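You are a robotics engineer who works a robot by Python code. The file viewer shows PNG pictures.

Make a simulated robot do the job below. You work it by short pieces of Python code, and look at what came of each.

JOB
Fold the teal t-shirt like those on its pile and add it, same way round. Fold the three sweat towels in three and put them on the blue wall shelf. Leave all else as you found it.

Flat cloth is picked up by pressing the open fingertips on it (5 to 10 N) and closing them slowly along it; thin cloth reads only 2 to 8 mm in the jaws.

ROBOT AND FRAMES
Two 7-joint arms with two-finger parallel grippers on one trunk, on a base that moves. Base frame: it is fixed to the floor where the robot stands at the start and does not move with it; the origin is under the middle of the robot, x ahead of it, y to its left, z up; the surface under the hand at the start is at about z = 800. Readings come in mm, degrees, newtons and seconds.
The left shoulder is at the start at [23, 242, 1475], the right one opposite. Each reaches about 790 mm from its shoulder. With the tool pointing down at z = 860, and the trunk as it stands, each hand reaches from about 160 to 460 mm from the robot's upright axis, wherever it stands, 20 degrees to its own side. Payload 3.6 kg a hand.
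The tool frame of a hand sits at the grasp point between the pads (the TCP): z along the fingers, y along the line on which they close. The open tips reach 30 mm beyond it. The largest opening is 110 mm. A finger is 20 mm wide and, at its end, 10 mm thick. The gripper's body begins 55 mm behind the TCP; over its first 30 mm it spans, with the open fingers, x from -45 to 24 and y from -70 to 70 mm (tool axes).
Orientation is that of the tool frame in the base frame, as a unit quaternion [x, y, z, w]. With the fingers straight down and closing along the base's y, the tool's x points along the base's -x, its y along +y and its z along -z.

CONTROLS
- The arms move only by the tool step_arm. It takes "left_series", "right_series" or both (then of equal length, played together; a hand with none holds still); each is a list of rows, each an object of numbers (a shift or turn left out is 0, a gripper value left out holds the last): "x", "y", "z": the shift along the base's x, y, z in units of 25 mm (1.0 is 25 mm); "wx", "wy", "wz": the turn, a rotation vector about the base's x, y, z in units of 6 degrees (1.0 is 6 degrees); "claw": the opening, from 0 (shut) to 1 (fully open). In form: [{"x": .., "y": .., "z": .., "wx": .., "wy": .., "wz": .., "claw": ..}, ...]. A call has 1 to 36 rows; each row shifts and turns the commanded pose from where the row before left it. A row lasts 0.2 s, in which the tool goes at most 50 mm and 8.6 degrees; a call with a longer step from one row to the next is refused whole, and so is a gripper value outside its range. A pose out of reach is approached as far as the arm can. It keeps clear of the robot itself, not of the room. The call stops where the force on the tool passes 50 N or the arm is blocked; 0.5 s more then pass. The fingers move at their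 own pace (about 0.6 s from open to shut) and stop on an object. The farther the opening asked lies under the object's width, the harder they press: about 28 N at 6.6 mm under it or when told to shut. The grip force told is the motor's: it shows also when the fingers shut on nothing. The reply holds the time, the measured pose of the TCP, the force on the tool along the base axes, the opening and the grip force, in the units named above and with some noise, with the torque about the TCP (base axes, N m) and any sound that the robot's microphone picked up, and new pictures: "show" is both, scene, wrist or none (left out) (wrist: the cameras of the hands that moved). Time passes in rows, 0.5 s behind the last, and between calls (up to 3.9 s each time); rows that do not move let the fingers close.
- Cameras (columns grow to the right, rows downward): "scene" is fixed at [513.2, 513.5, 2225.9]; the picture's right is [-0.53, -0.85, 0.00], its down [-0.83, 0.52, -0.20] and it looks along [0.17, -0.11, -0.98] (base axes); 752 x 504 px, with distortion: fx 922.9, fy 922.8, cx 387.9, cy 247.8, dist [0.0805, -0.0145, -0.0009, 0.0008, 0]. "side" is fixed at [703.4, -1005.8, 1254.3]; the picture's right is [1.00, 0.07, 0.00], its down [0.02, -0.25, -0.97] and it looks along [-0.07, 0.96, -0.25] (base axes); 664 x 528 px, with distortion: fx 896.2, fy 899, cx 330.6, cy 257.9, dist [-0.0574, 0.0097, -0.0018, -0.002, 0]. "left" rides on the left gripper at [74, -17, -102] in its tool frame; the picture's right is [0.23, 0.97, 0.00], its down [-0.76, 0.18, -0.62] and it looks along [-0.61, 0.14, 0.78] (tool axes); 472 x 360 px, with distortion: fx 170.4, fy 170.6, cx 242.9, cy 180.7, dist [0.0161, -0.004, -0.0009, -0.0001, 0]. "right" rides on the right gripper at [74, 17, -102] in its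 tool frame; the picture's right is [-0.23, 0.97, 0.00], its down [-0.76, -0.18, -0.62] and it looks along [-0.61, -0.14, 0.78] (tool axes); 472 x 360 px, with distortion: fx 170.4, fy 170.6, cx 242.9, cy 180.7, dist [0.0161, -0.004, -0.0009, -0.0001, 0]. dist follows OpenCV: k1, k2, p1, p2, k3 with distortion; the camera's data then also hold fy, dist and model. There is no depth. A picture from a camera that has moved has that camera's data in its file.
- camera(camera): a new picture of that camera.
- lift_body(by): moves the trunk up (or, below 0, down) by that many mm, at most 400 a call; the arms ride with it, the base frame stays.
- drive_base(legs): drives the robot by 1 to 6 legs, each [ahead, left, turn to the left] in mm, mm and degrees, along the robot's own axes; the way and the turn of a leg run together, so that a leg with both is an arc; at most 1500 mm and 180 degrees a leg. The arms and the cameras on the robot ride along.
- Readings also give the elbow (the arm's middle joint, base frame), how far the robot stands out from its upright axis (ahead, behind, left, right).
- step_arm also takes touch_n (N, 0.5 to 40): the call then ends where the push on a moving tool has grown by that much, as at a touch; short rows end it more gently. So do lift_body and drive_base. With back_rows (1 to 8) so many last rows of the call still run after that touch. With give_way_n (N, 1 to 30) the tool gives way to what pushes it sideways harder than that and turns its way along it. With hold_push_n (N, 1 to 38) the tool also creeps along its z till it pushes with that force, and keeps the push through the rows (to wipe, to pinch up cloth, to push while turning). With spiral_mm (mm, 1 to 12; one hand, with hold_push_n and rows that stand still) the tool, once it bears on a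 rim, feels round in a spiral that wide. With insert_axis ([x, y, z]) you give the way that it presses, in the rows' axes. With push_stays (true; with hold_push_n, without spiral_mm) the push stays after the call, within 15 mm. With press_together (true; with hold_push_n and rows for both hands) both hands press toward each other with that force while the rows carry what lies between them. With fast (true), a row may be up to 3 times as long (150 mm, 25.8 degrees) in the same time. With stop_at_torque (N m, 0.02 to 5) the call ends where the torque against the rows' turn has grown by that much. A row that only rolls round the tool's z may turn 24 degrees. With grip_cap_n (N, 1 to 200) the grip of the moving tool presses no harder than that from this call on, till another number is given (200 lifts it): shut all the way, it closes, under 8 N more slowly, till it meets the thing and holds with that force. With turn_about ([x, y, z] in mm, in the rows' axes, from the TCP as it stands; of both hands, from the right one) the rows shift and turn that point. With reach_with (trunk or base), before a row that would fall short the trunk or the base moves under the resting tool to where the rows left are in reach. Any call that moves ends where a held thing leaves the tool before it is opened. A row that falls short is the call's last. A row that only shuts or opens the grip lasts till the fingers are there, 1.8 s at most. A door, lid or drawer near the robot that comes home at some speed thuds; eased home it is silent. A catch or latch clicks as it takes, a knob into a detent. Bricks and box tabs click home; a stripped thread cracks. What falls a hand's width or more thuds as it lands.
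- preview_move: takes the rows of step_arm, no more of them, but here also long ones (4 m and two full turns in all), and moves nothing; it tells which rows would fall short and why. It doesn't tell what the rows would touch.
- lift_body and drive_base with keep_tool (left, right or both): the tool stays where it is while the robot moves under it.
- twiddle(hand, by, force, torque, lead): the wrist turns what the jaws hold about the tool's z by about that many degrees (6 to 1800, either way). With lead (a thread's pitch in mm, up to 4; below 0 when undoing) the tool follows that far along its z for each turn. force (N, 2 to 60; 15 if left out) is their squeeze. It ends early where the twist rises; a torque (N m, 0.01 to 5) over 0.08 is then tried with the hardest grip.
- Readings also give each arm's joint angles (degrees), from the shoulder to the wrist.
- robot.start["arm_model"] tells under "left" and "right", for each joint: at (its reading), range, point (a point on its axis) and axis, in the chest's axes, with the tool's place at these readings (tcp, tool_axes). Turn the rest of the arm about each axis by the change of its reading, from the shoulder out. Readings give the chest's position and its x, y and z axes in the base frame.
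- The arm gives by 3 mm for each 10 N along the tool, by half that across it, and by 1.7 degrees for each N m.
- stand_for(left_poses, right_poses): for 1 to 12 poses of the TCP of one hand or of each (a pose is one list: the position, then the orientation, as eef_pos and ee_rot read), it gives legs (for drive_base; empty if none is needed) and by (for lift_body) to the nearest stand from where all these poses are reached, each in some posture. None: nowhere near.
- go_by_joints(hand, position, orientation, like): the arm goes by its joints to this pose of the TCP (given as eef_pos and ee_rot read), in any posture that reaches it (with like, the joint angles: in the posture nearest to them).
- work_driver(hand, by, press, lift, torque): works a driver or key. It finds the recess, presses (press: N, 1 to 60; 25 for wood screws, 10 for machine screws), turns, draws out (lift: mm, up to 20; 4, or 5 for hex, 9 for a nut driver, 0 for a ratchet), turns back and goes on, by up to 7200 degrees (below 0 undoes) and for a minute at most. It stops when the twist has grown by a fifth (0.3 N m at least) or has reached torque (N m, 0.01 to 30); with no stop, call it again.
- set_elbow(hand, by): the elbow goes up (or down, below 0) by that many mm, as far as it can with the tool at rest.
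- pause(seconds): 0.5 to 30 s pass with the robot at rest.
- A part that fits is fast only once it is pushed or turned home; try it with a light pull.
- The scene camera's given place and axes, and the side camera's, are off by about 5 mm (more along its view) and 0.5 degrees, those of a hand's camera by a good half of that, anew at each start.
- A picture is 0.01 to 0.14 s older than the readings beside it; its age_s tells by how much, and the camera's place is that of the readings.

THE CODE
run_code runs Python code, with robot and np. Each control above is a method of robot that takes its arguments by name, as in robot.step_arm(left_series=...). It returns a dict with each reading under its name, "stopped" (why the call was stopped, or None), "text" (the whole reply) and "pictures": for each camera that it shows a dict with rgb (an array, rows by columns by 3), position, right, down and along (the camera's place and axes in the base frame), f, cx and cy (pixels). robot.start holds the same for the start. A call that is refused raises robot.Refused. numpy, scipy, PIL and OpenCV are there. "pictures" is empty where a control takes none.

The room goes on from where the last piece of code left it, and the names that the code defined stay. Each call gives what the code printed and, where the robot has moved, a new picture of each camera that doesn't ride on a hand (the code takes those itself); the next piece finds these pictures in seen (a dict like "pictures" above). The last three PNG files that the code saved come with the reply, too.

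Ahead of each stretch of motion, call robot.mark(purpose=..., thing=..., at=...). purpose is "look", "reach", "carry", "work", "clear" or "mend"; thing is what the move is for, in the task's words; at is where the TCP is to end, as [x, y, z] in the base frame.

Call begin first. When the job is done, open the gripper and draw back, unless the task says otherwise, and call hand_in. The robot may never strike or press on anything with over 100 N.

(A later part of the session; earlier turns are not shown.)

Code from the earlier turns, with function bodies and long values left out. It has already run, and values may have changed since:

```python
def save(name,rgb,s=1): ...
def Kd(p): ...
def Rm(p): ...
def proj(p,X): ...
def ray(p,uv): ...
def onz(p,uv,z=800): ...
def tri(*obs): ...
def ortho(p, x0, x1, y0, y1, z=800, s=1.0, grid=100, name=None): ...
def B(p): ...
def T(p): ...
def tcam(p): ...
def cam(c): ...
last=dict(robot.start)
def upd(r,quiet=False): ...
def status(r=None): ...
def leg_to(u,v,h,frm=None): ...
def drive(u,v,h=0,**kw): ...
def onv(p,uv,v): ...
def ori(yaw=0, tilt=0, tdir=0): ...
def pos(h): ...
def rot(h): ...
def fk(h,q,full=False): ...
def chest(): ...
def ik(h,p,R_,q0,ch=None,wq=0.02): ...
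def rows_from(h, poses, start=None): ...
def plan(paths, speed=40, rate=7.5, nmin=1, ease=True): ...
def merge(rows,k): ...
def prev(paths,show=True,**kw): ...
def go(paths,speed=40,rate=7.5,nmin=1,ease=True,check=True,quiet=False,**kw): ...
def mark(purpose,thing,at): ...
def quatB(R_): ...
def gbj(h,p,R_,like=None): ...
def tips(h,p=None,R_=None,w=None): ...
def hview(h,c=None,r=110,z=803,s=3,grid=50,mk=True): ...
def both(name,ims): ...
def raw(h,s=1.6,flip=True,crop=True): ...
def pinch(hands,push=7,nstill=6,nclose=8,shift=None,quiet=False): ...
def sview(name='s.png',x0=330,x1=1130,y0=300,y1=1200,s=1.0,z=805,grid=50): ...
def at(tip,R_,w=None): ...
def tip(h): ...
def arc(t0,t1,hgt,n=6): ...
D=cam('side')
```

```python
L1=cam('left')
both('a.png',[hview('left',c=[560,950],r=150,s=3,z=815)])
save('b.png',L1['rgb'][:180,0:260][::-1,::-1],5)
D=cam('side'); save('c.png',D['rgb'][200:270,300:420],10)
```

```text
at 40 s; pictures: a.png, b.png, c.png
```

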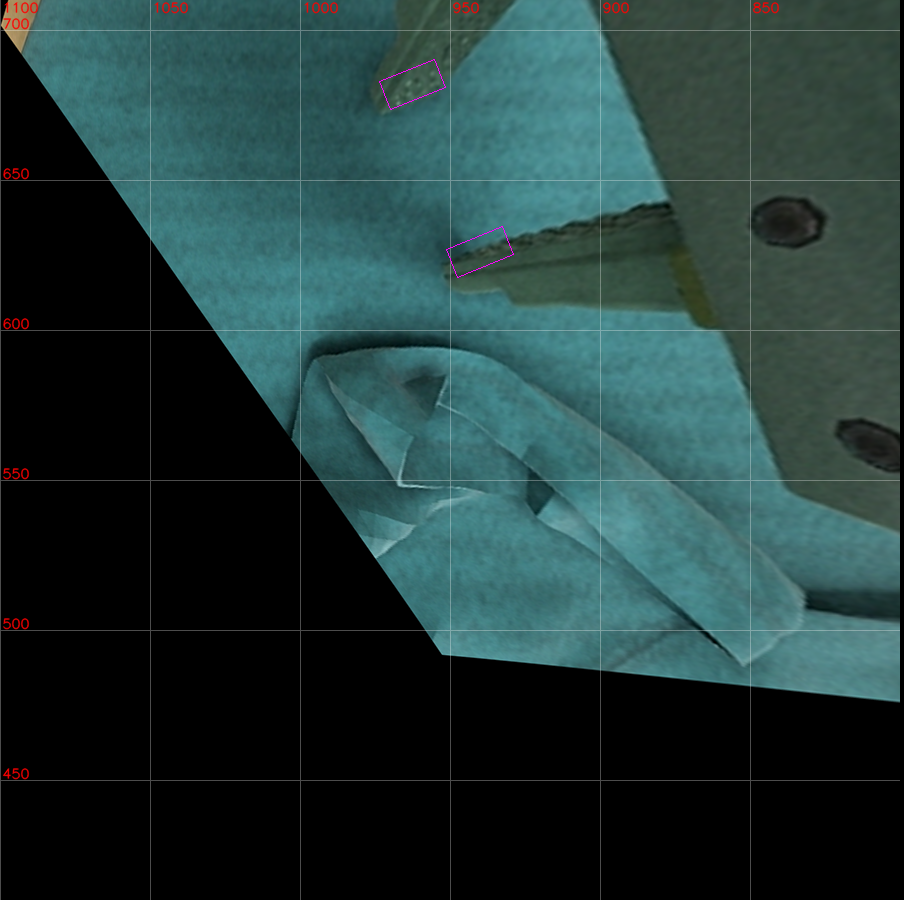

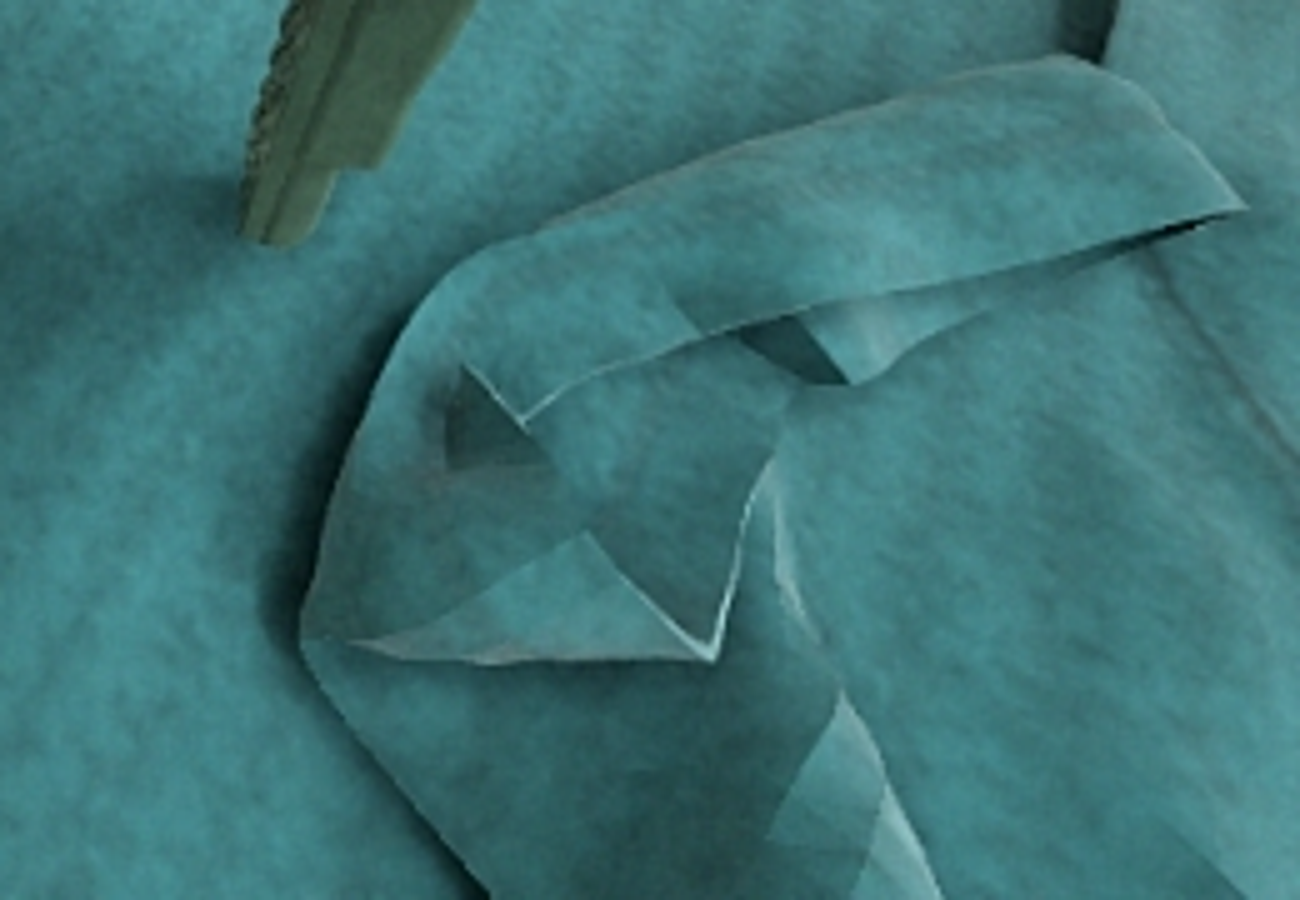

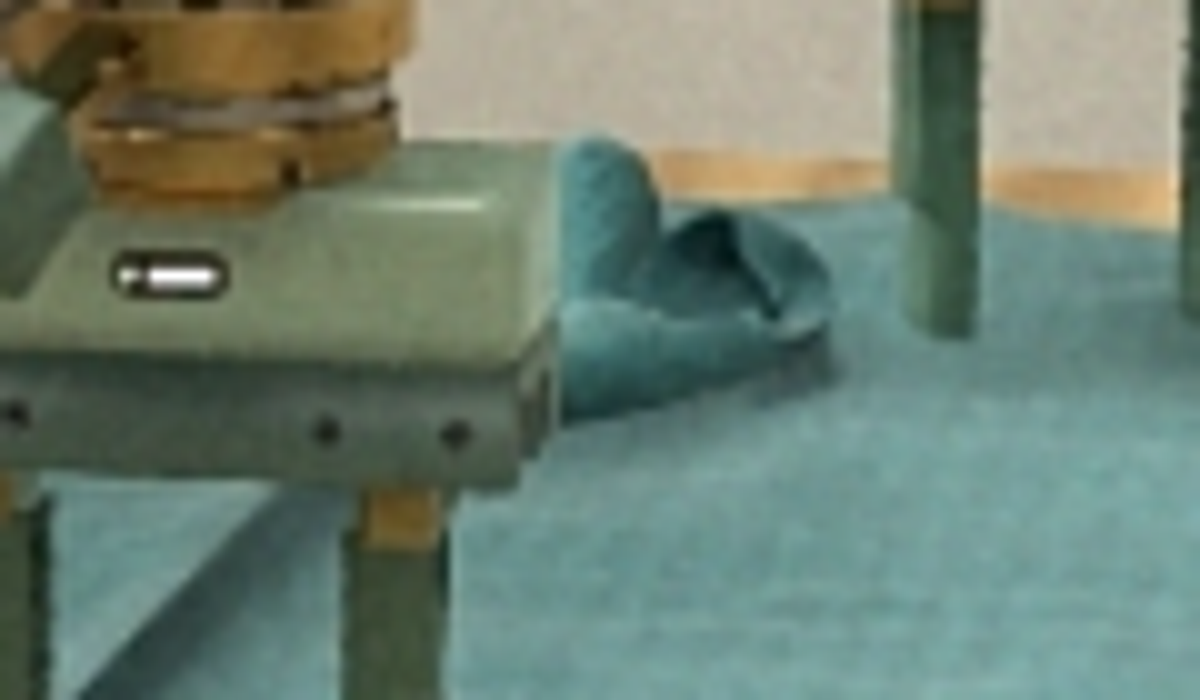

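```python
mark('mend','teal t-shirt sleeve',[552,975,850])
go({'left':[at([630,958,850],ori(-50),45),at([553,975,858],ori(0),40)],'right':[at([580,446,840],ori(90),45),at([660,444,845],ori(90),40)]},speed=30)
L2=cam('left')
both('a.png',[hview('left',c=[560,960],r=140,s=3,z=815)])
save('b.png',L2['rgb'][:200,90:390][::-1,::-1],5)
D=cam('side'); save('c.png',D['rgb'][190:270,290:410],10)
```

```text
t=42.3 stop=None 
 left: p=[551.7 975.7 888.6] z=[ 0.  0. -1.] y=[0. 1. 0.] F=[ 0.1 -0.1  0.2] w=41.0 g=0.0 elb=[ 264. 1008. 1067.] q=[2, 11, -6, 99, 53, -121, 49]
 right: p=[659.4 444.  875.7] z=[ 0.    0.01 -1.  ] y=[-1.  0. -0.] F=[ 0.  -0.1 -0.4] w=41.0 g=0.1 elb=[ 413.  322. 1162.] q=[39, 32, -58, 70, 76, -88, -33]
 base u,v,h=203,714,-0.2 chest=[ 215.  710. 1374.] cz=[ 0.03 -0.    1.  ] travel=[-488.0, 275.0] out=[520.0, 320.0, 360.0, 460.0]
at 42 s; pictures: scene, side, a.png, b.png, c.png
```

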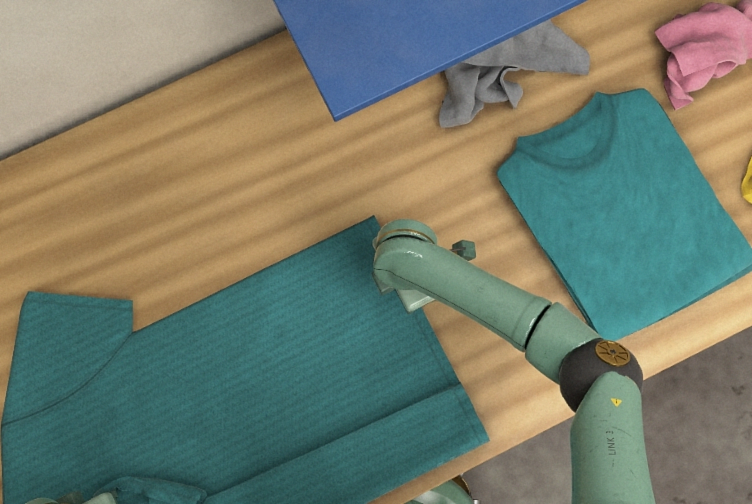

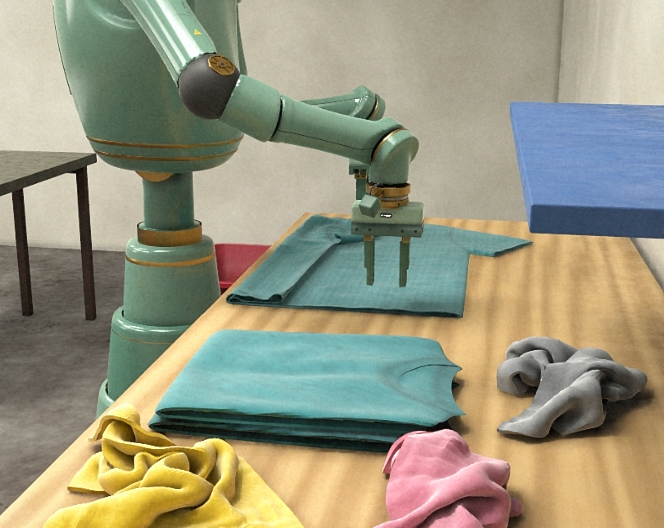

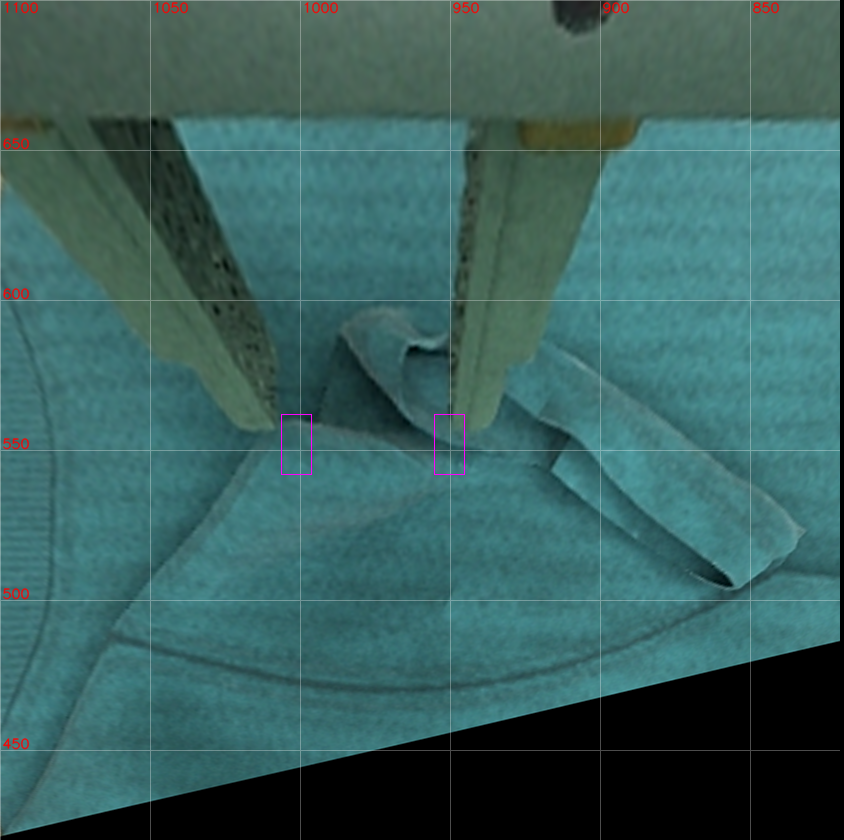

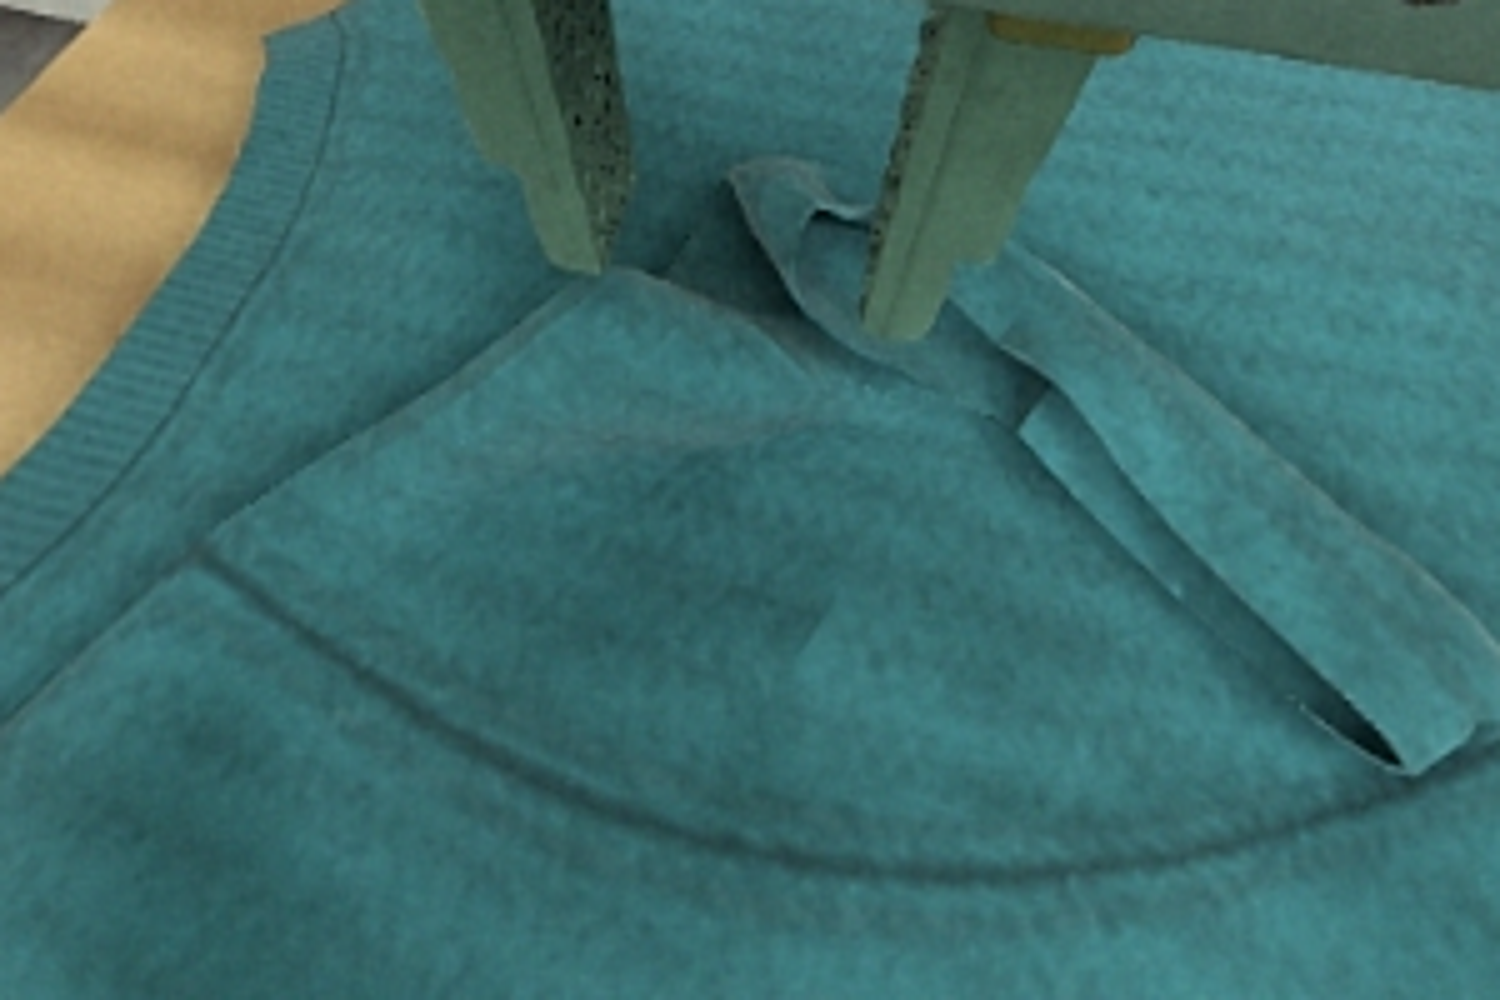

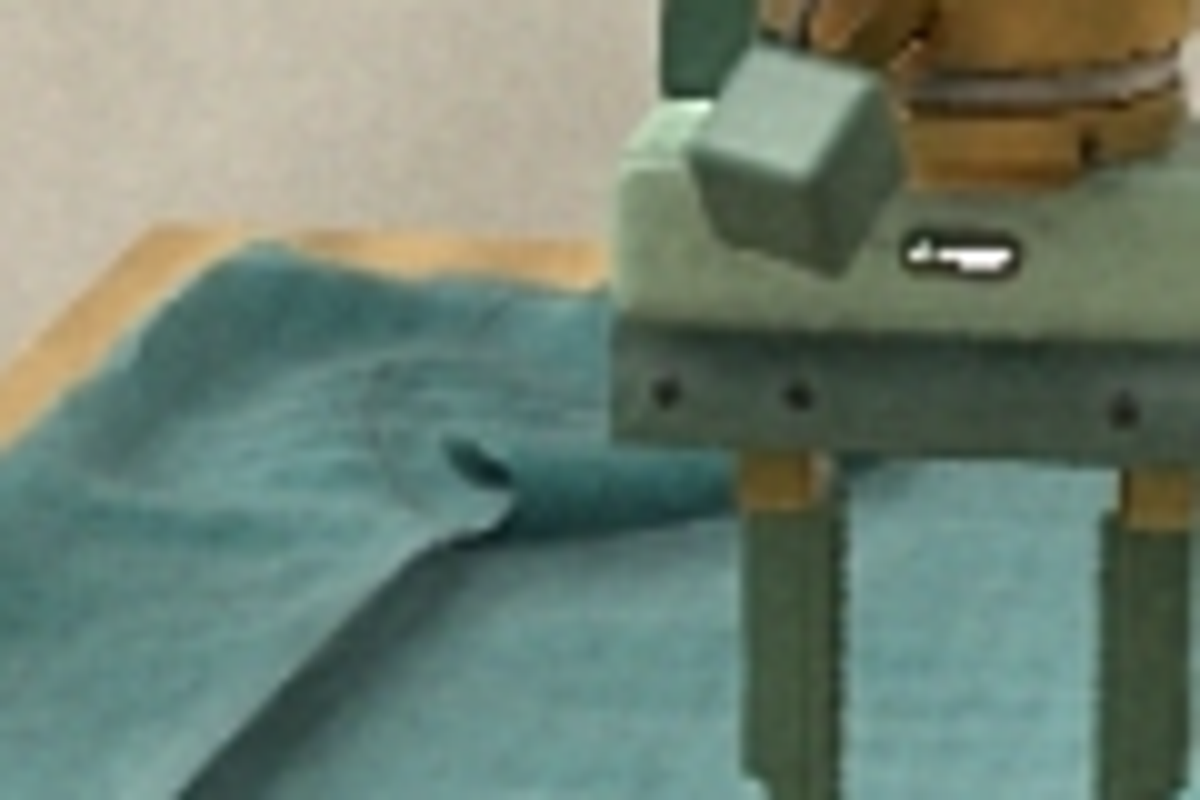

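```python
mark('reach','teal t-shirt',[570,970,850])
upd(robot.lift_body(by=-170,keep_tool='both'))
D=cam('side'); save('c.png',D['rgb'][100:400,40:400],3)
for tl in (20,35,50):
    prev({'left':[at([570,970,820],ori(0)),at([595,968,842],ori(0,tl/2,180)),at([612,966,828],ori(0,tl,180))]})
```

```text
t=44.3 stop=None 
 left: p=[552.8 975.3 888.6] z=[ 0.  0. -1.] y=[0. 1. 0.] F=[ 0.1 -0.3  0.8] w=41.0 g=0.1 elb=[282. 955. 978.] q=[5, 0, 4, 116, 68, -157, 64]
 right: p=[659.8 444.2 875.4] z=[ 0.    0.01 -1.  ] y=[-1.  0. -0.] F=[-0.1 -0.1 -0.2] w=41.0 g=0.0 elb=[ 421.  283. 1105.] q=[44, 41, -57, 89, 87, -103, -19]
 base u,v,h=203,714,-0.1 chest=[ 229.  710. 1290.] cz=[0.07 0.   1.  ] travel=[-403.0, 360.0] out=[510.0, 320.0, 320.0, 500.0]
preview N=5 k=1: every row is in reach
preview N=7 k=1: every row is in reach
preview N=9 k=1: left hand would fall short: row 9 (row 9: the arm is stretched; short by 7.0 mm and 4.0 degrees; the last pose is in reach with the trunk moved by -100.0 mm; with reach_with the robot looks for a place from which the rows are in reach)
at 44 s; pictures: scene, side, c.png
```

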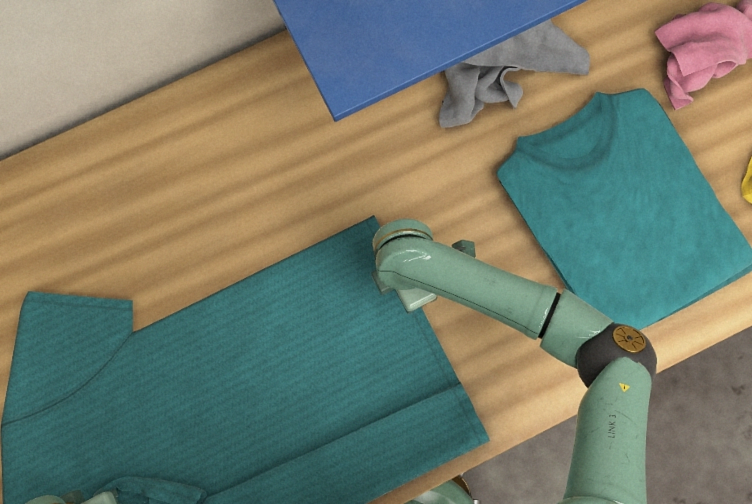

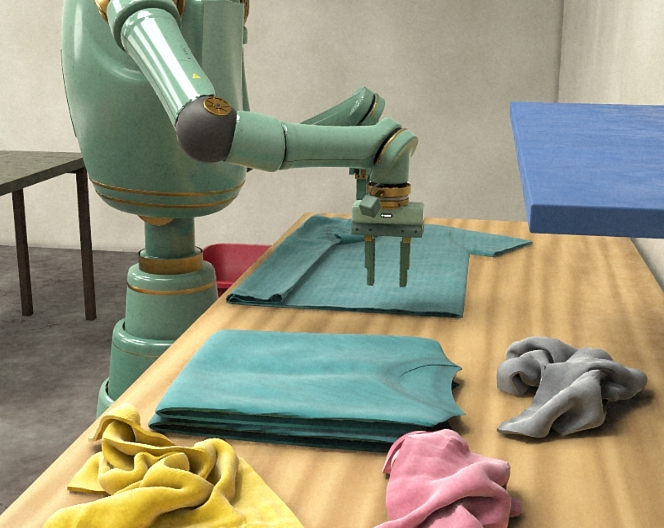

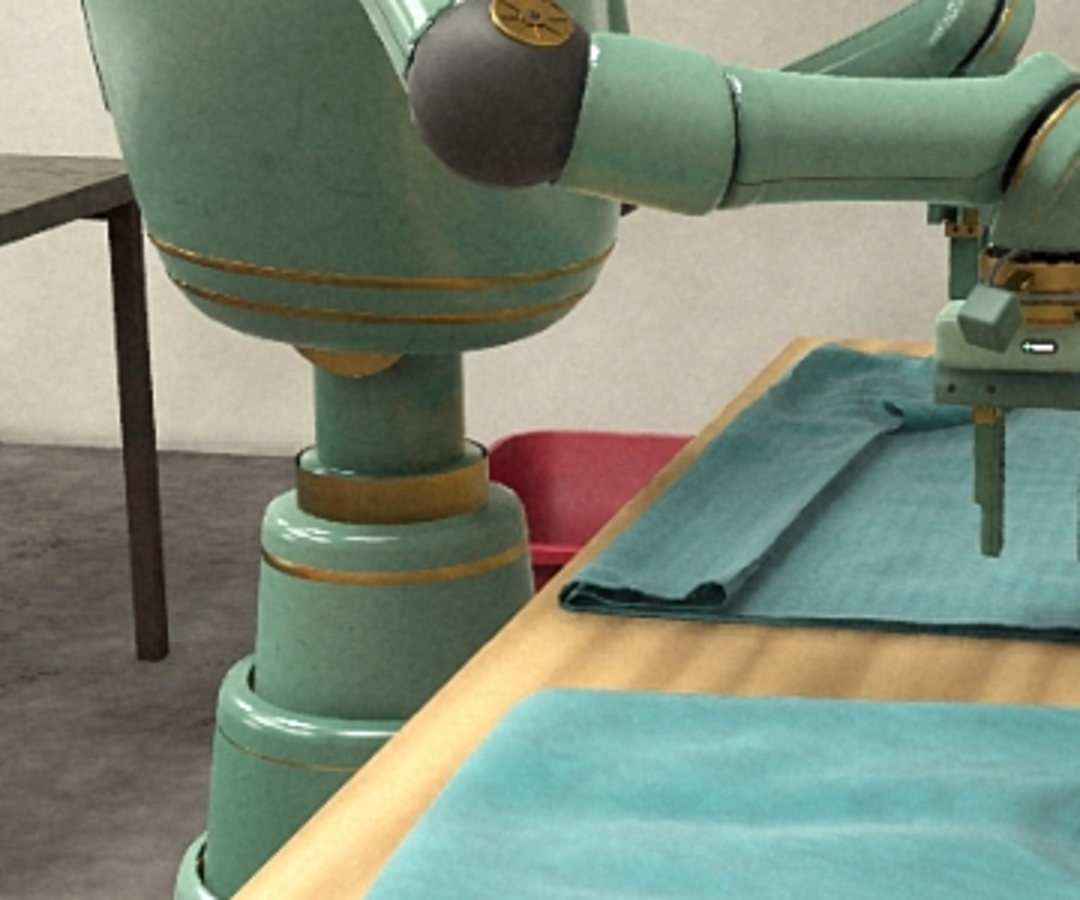

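```python
def claw(hands,ws,quiet=False,**kw):
    return upd(robot.step_arm(**{h+'_series':[dict(claw=w/110) for w in ws] for h in hands},**kw),quiet)
mark('mend','teal t-shirt sleeve',[630,966,853])
go({'left':[at([571,969,821],ori(0),40)]},speed=20,quiet=True)
claw(['left'],[26,12,0,0])
a=raw('left')
if last['left_grip_width']>1.0:
    go({'left':[at([592,968,842],ori(0,18,180)),at([613,966,828],ori(0,38,180))]},speed=20)
both('b.png',[a,raw('left')])
sview(x0=300,x1=950)
```

```text
t=47.0 stop=None 
 left: p=[570.9 969.1 851.2] z=[-0.  0. -1.] y=[-0.01  1.    0.  ] F=[ 0.2 -0.2  0.2] w=2.2 g=28.5 elb=[288. 986. 980.] q=[6, 6, -2, 106, 60, -138, 57]
 right: p=[659.6 444.1 874.9] z=[-0.    0.01 -1.  ] y=[-1.  0.  0.] F=[-0.1 -0.2  0. ] w=41.0 g=0.0 elb=[ 421.  283. 1105.] q=[44, 41, -57, 89, 86, -103, -19]
 base u,v,h=203,714,-0.2 chest=[ 229.  710. 1290.] cz=[0.07 0.   1.  ] travel=[-403.0, 360.0] out=[510.0, 320.0, 330.0, 500.0]
t=50.2 stop=None 
 left: p=[631.1 965.6 851.4] z=[-0.62 -0.   -0.79] y=[-0.  1. -0.] F=[-0.3 -0.1 -0.7] w=2.2 g=27.8 elb=[ 492. 1042. 1112.] q=[56, 22, -67, 45, 124, -134, 71]
 right: p=[659.8 444.  874.8] z=[-0.    0.01 -1.  ] y=[-1.  0.  0.] F=[ 0.  -0.2 -0.1] w=41.0 g=0.0 elb=[ 421.  283. 1105.] q=[44, 41, -57, 90, 87, -103, -19]
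 base u,v,h=203,714,-0.1 chest=[ 230.  710. 1290.] cz=[ 0.07 -0.    1.  ] travel=[-403.0, 360.0] out=[600.0, 320.0, 400.0, 500.0]
at 51 s; pictures: scene, side, b.png, s.png
```

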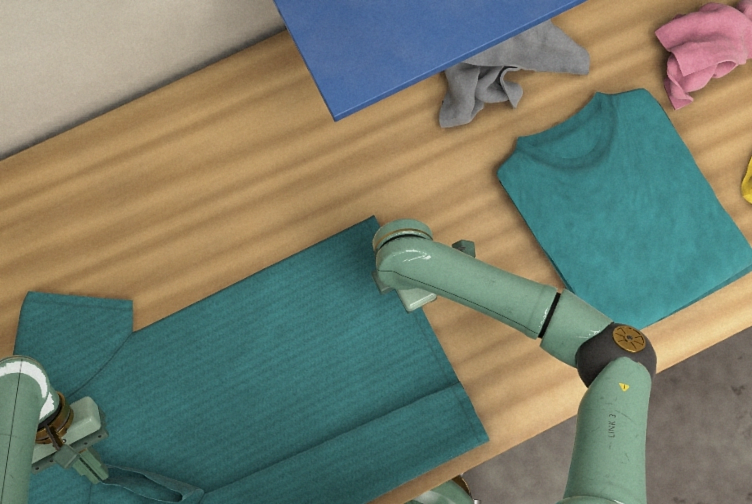

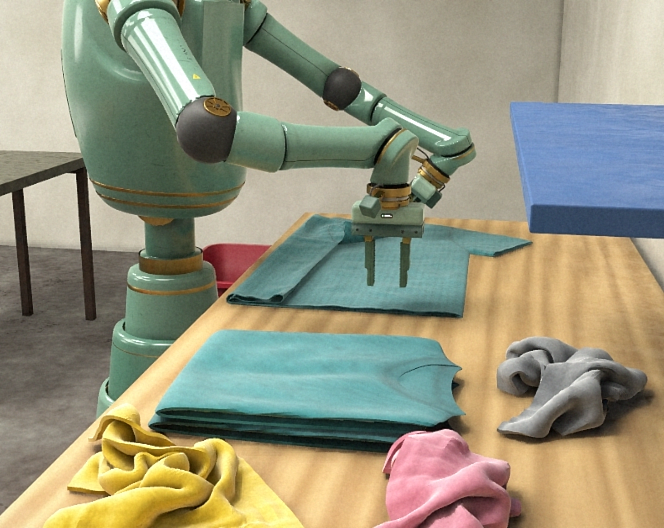

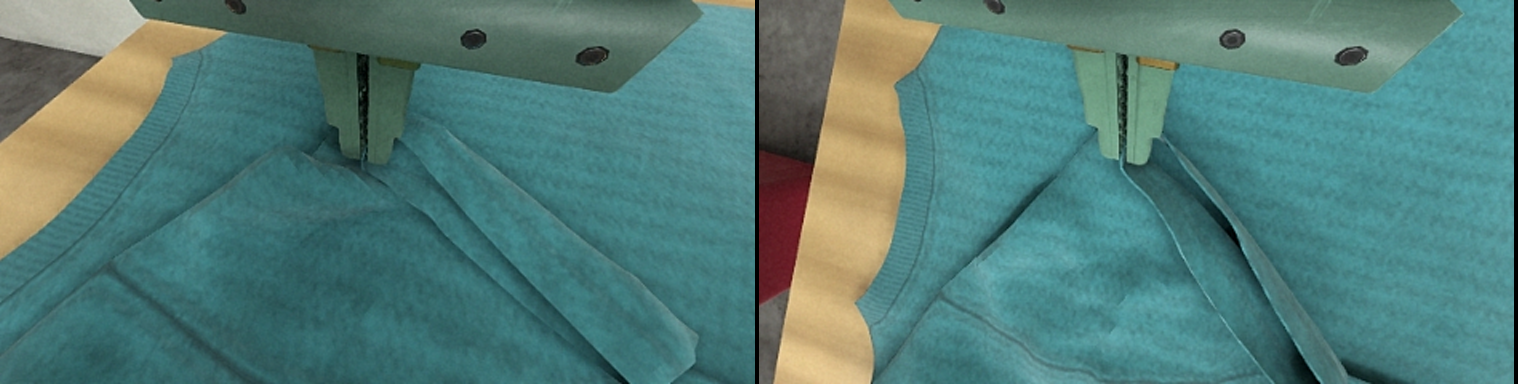

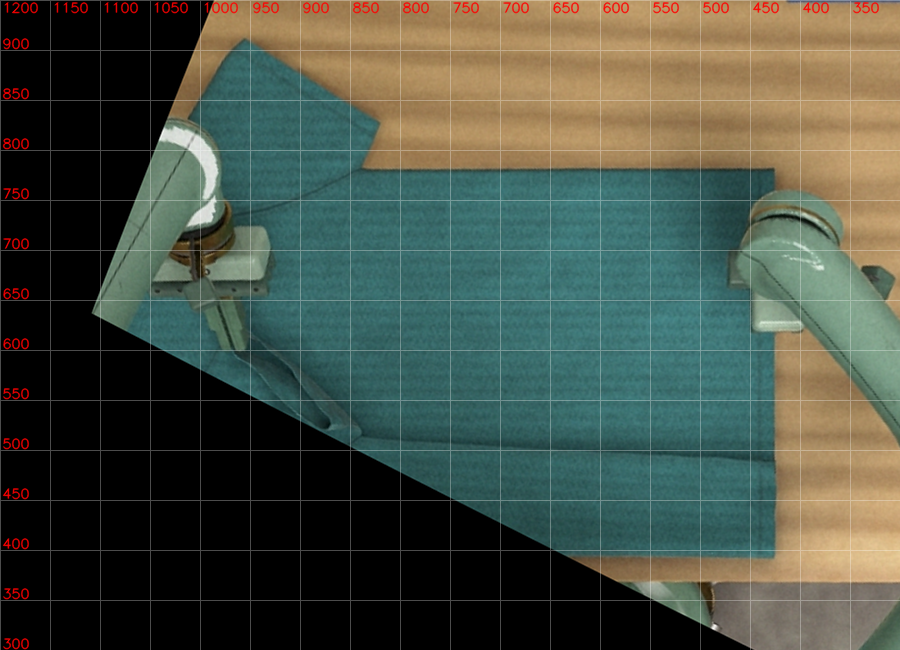

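```python
mark('clear','teal t-shirt sleeve',[622,955,850])
go({'left':[at([612,955,824],ori(0,20,180),60)]},nmin=3)
both('b.png',[raw('left',2.2)])
sview(x0=400,x1=700,y0=700,y1=1100,s=3)
D=cam('side'); save('c.png',D['rgb'][190:270,290:410],8)
```

```text
t=51.7 stop=None 
 left: p=[622.2 955.3 851.7] z=[-0.34  0.   -0.94] y=[0. 1. 0.] F=[ 0.5 -0.2 -0.3] w=60.2 g=0.0 elb=[ 449. 1104. 1102.] q=[48, 34, -64, 76, 106, -117, 75]
 right: p=[659.3 444.3 875.2] z=[-0.    0.01 -1.  ] y=[-1.  0.  0.] F=[-0.1 -0.2  0. ] w=41.0 g=0.0 elb=[ 421.  283. 1105.] q=[44, 41, -57, 90, 87, -103, -19]
 base u,v,h=204,714,-0.2 chest=[ 229.  710. 1290.] cz=[0.07 0.   1.  ] travel=[-403.0, 360.0] out=[540.0, 320.0, 470.0, 500.0]
at 52 s; pictures: scene, side, b.png, s.png, c.png
```

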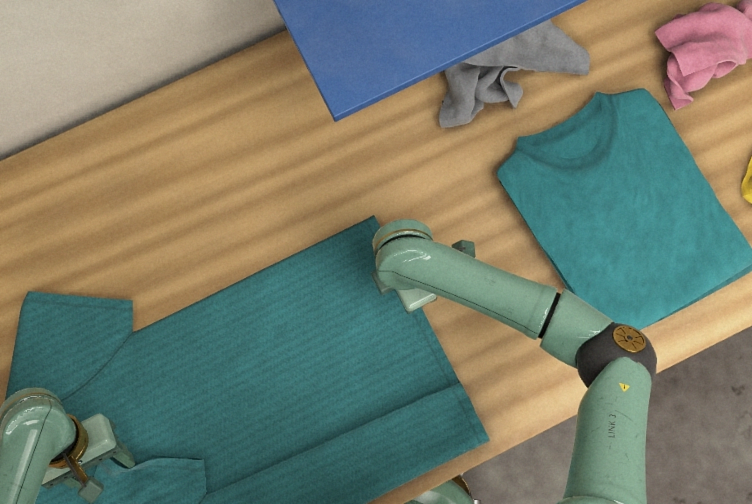

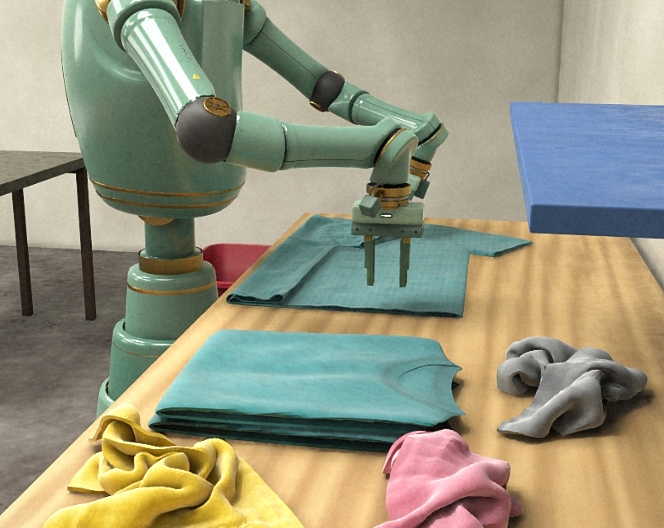

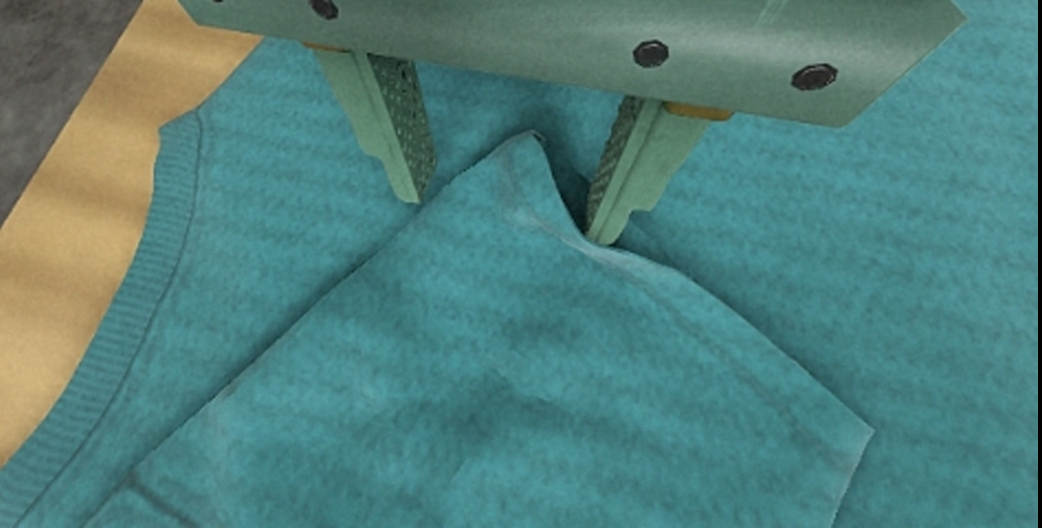

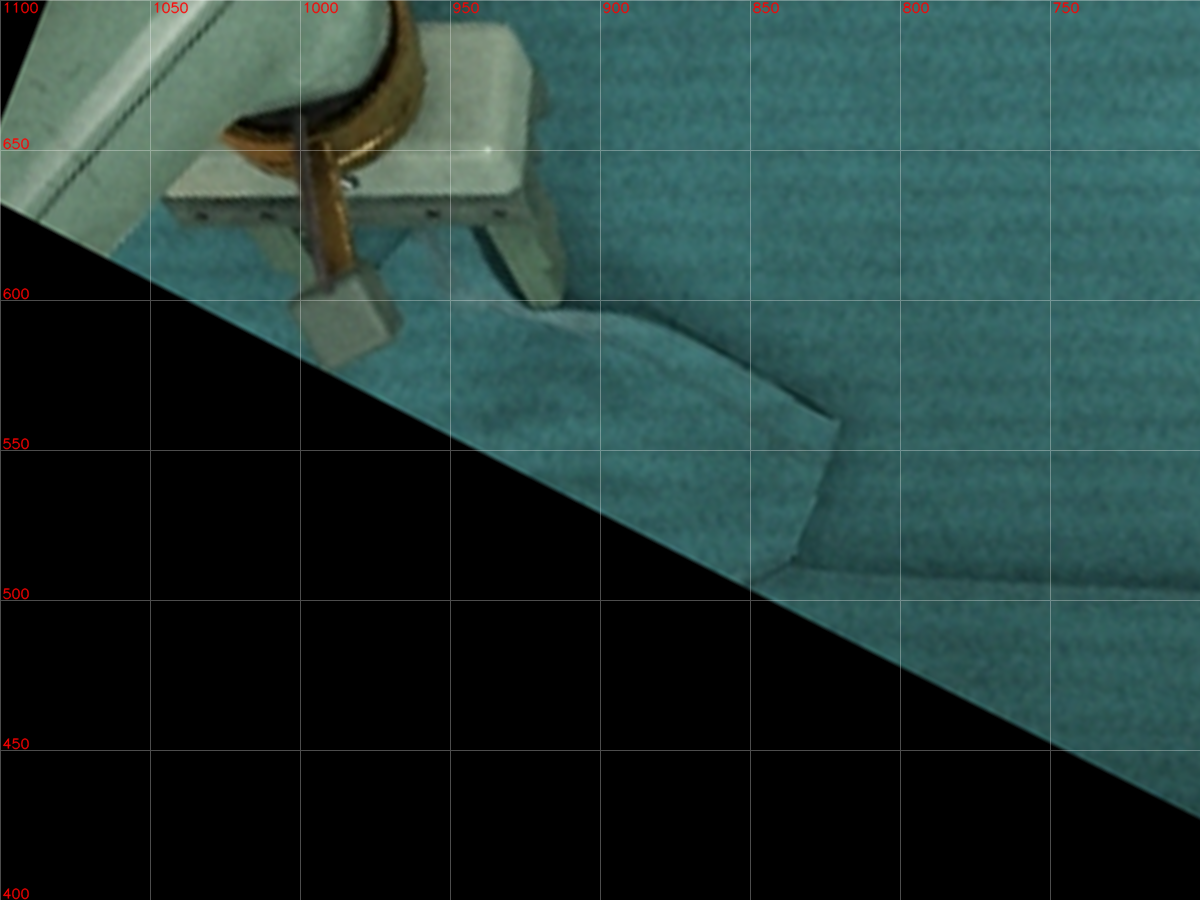

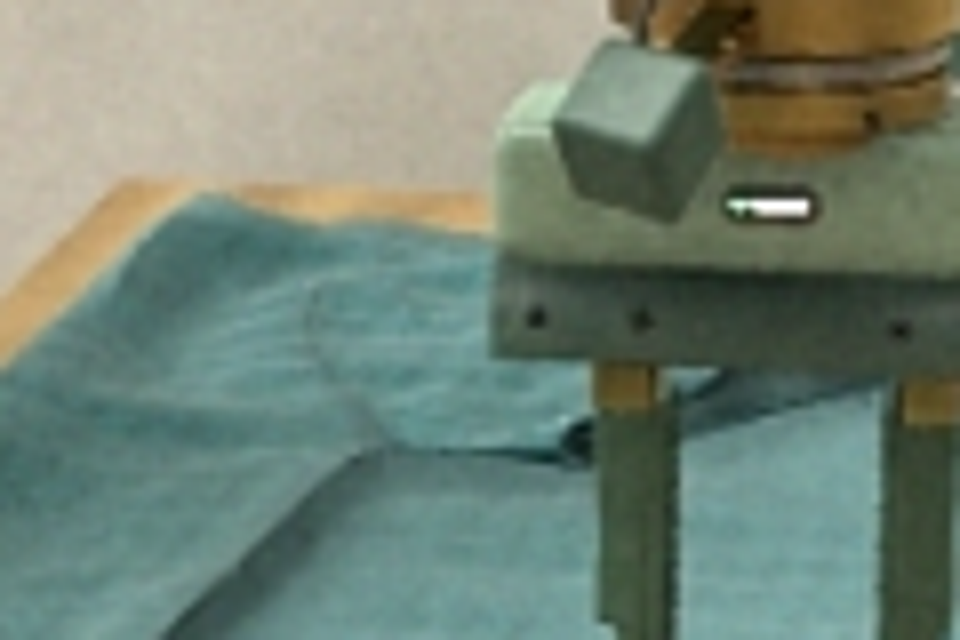

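```python
mark('reach','teal t-shirt',[870,945,835])
go({'left':[at([655,950,850],ori(0,5,180),55),at([780,946,965],ori(0,22,0),36)],'right':[at([680,444,870],ori(90),40),at([735,447,955],ori(90),36)]},speed=40)
upd(robot.lift_body(by=-110))
D=cam('side'); save('c.png',D['rgb'][100:400,40:400],3)
prev({'left':[at([884,945,822],ori(0,22,0),36)],'right':[at([758,448,822],ori(90),36)]})
prev({'left':[at([884,945,805],ori(0,28,0),36)],'right':[at([758,448,802],ori(90),36)]})
```

```text
t=53.8 stop=None 
 left: p=[769.4 946.3 993. ] z=[ 0.38 -0.   -0.93] y=[-0.    1.   -0.01] F=[-0.4  0.2  0.5] w=35.1 g=0.0 elb=[ 466. 1118. 1135.] q=[55, 36, -54, 91, 75, -100, 72]
 right: p=[735.2 447.5 984.8] z=[ 0. -0. -1.] y=[-1. -0. -0.] F=[-0.1 -0.1 -0.1] w=35.1 g=0.1 elb=[ 482.  307. 1157.] q=[61, 36, -57, 80, 102, -119, -15]
 base u,v,h=203,714,-0.1 chest=[ 230.  710. 1290.] cz=[0.07 0.   1.  ] travel=[-403.0, 360.0] out=[590.0, 320.0, 490.0, 480.0]
t=55.7 stop=None 
 left: p=[769.  946.2 884. ] z=[ 0.38 -0.   -0.93] y=[-0.    1.   -0.01] F=[0.3 0.1 0.8] w=35.1 g=0.0 elb=[ 479. 1132. 1018.] q=[56, 39, -52, 99, 76, -103, 77]
 right: p=[735.  447.  875.9] z=[-0.   -0.01 -1.  ] y=[-1.  0.  0.] F=[-0.2  0.1  0. ] w=35.1 g=0.0 elb=[ 500.  278. 1065.] q=[69, 42, -66, 89, 105, -113, -11]
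 base u,v,h=203,714,-0.2 chest=[ 259.  710. 1180.] cz=[0.15 0.   0.99] travel=[-293.0, 470.0] out=[590.0, 320.0, 500.0, 510.0]
preview N=4 k=1: every row is in reach
preview N=4 k=1: every row is in reach
at 56 s; pictures: scene, side, c.png
```

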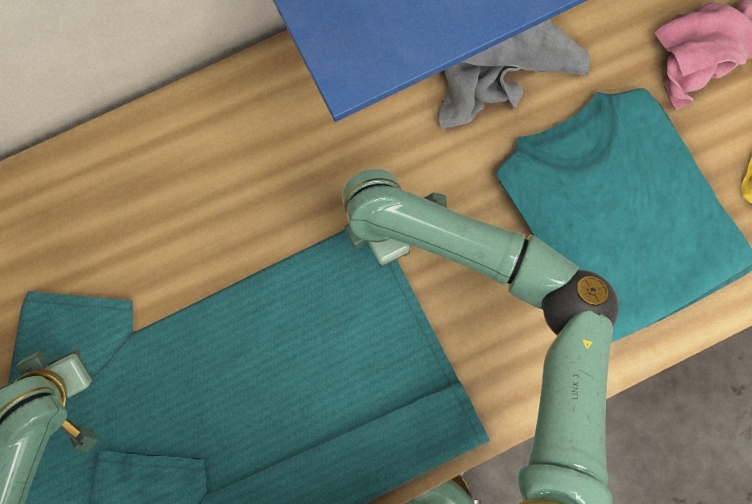

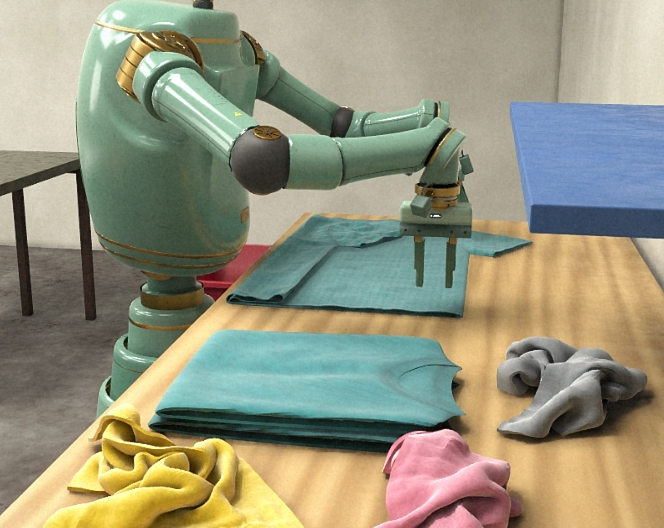

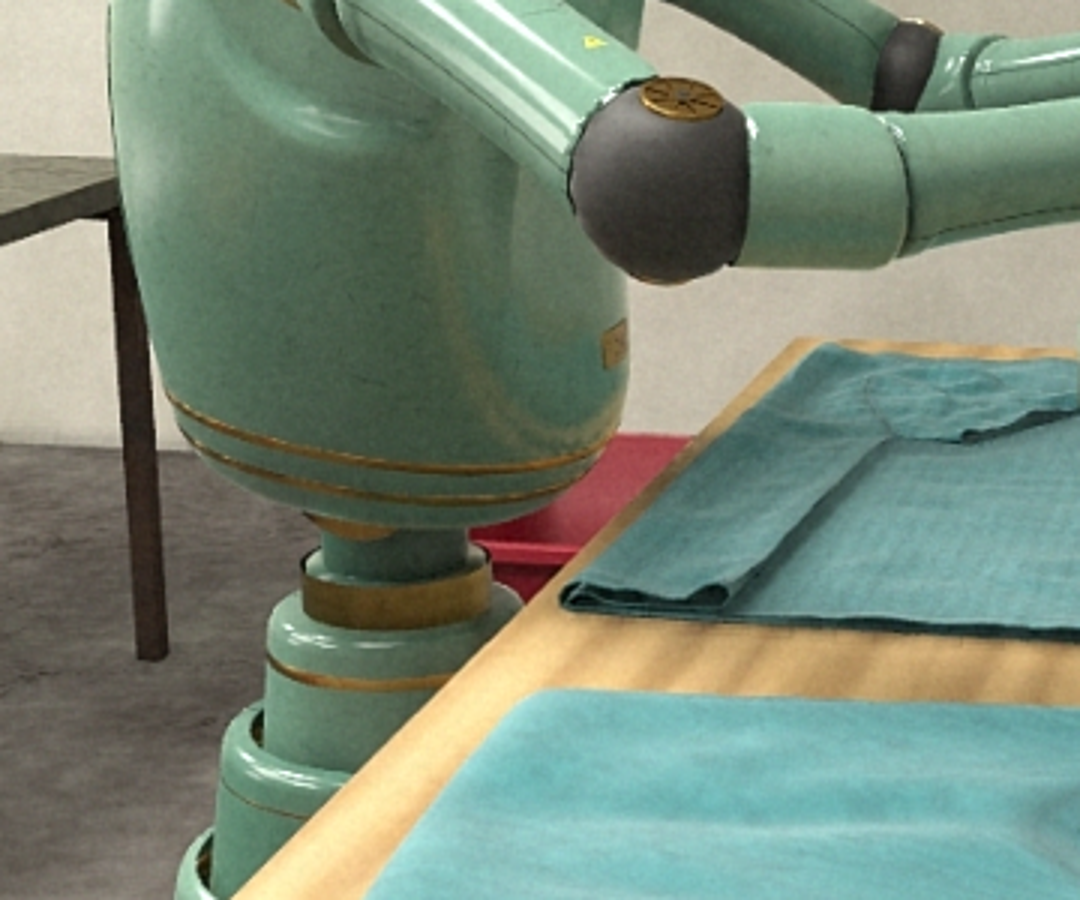

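```python
for tl in (0,6,12,18):
    print(tl,end=' '); prev({'left':[at([890,945,800],ori(0,tl,0),36)]})
go({'left':[at([882,945,826],ori(0,16,0),36)],'right':[at([758,448,826],ori(90),36)]},speed=30)
both('a.png',[hview('left',c=tip('left')),hview('right')])
```

```text
0 preview N=5 k=1: left hand would fall short: row 4, 5 (row 4: the arm is stretched; short by 4.0 mm and 1.0 degrees; the last pose is in reach with the trunk moved by -150.0 mm; with reach_with the robot looks for a place from which the rows are in reach)
6 preview N=5 k=1: left hand would fall short: row 5 (row 5: the arm is stretched; short by 5.0 mm and 1.0 degrees; the last pose is in reach with the trunk moved by -100.0 mm; with reach_with the robot looks for a place from which the rows are in reach)
12 preview N=5 k=1: every row is in reach
18 preview N=5 k=1: every row is in reach
t=57.2 stop=None 
 left: p=[873.5 944.8 854. ] z=[ 0.27  0.   -0.96] y=[-0.  1.  0.] F=[-0.   0.1  0. ] w=35.1 g=0.0 elb=[ 547. 1037. 1042.] q=[69, 20, -52, 54, 74, -94, 52]
 right: p=[758.1 447.7 855.2] z=[ 0.  0. -1.] y=[-1.  0. -0.] F=[-0.2  0.1 -0.1] w=35.1 g=0.2 elb=[ 510.  296. 1055.] q=[68, 38, -65, 80, 102, -110, -18]
 base u,v,h=203,714,-0.1 chest=[ 259.  710. 1180.] cz=[0.15 0.   0.99] travel=[-293.0, 470.0] out=[700.0, 320.0, 400.0, 490.0]
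at 57 s; pictures: scene, side, a.png
```

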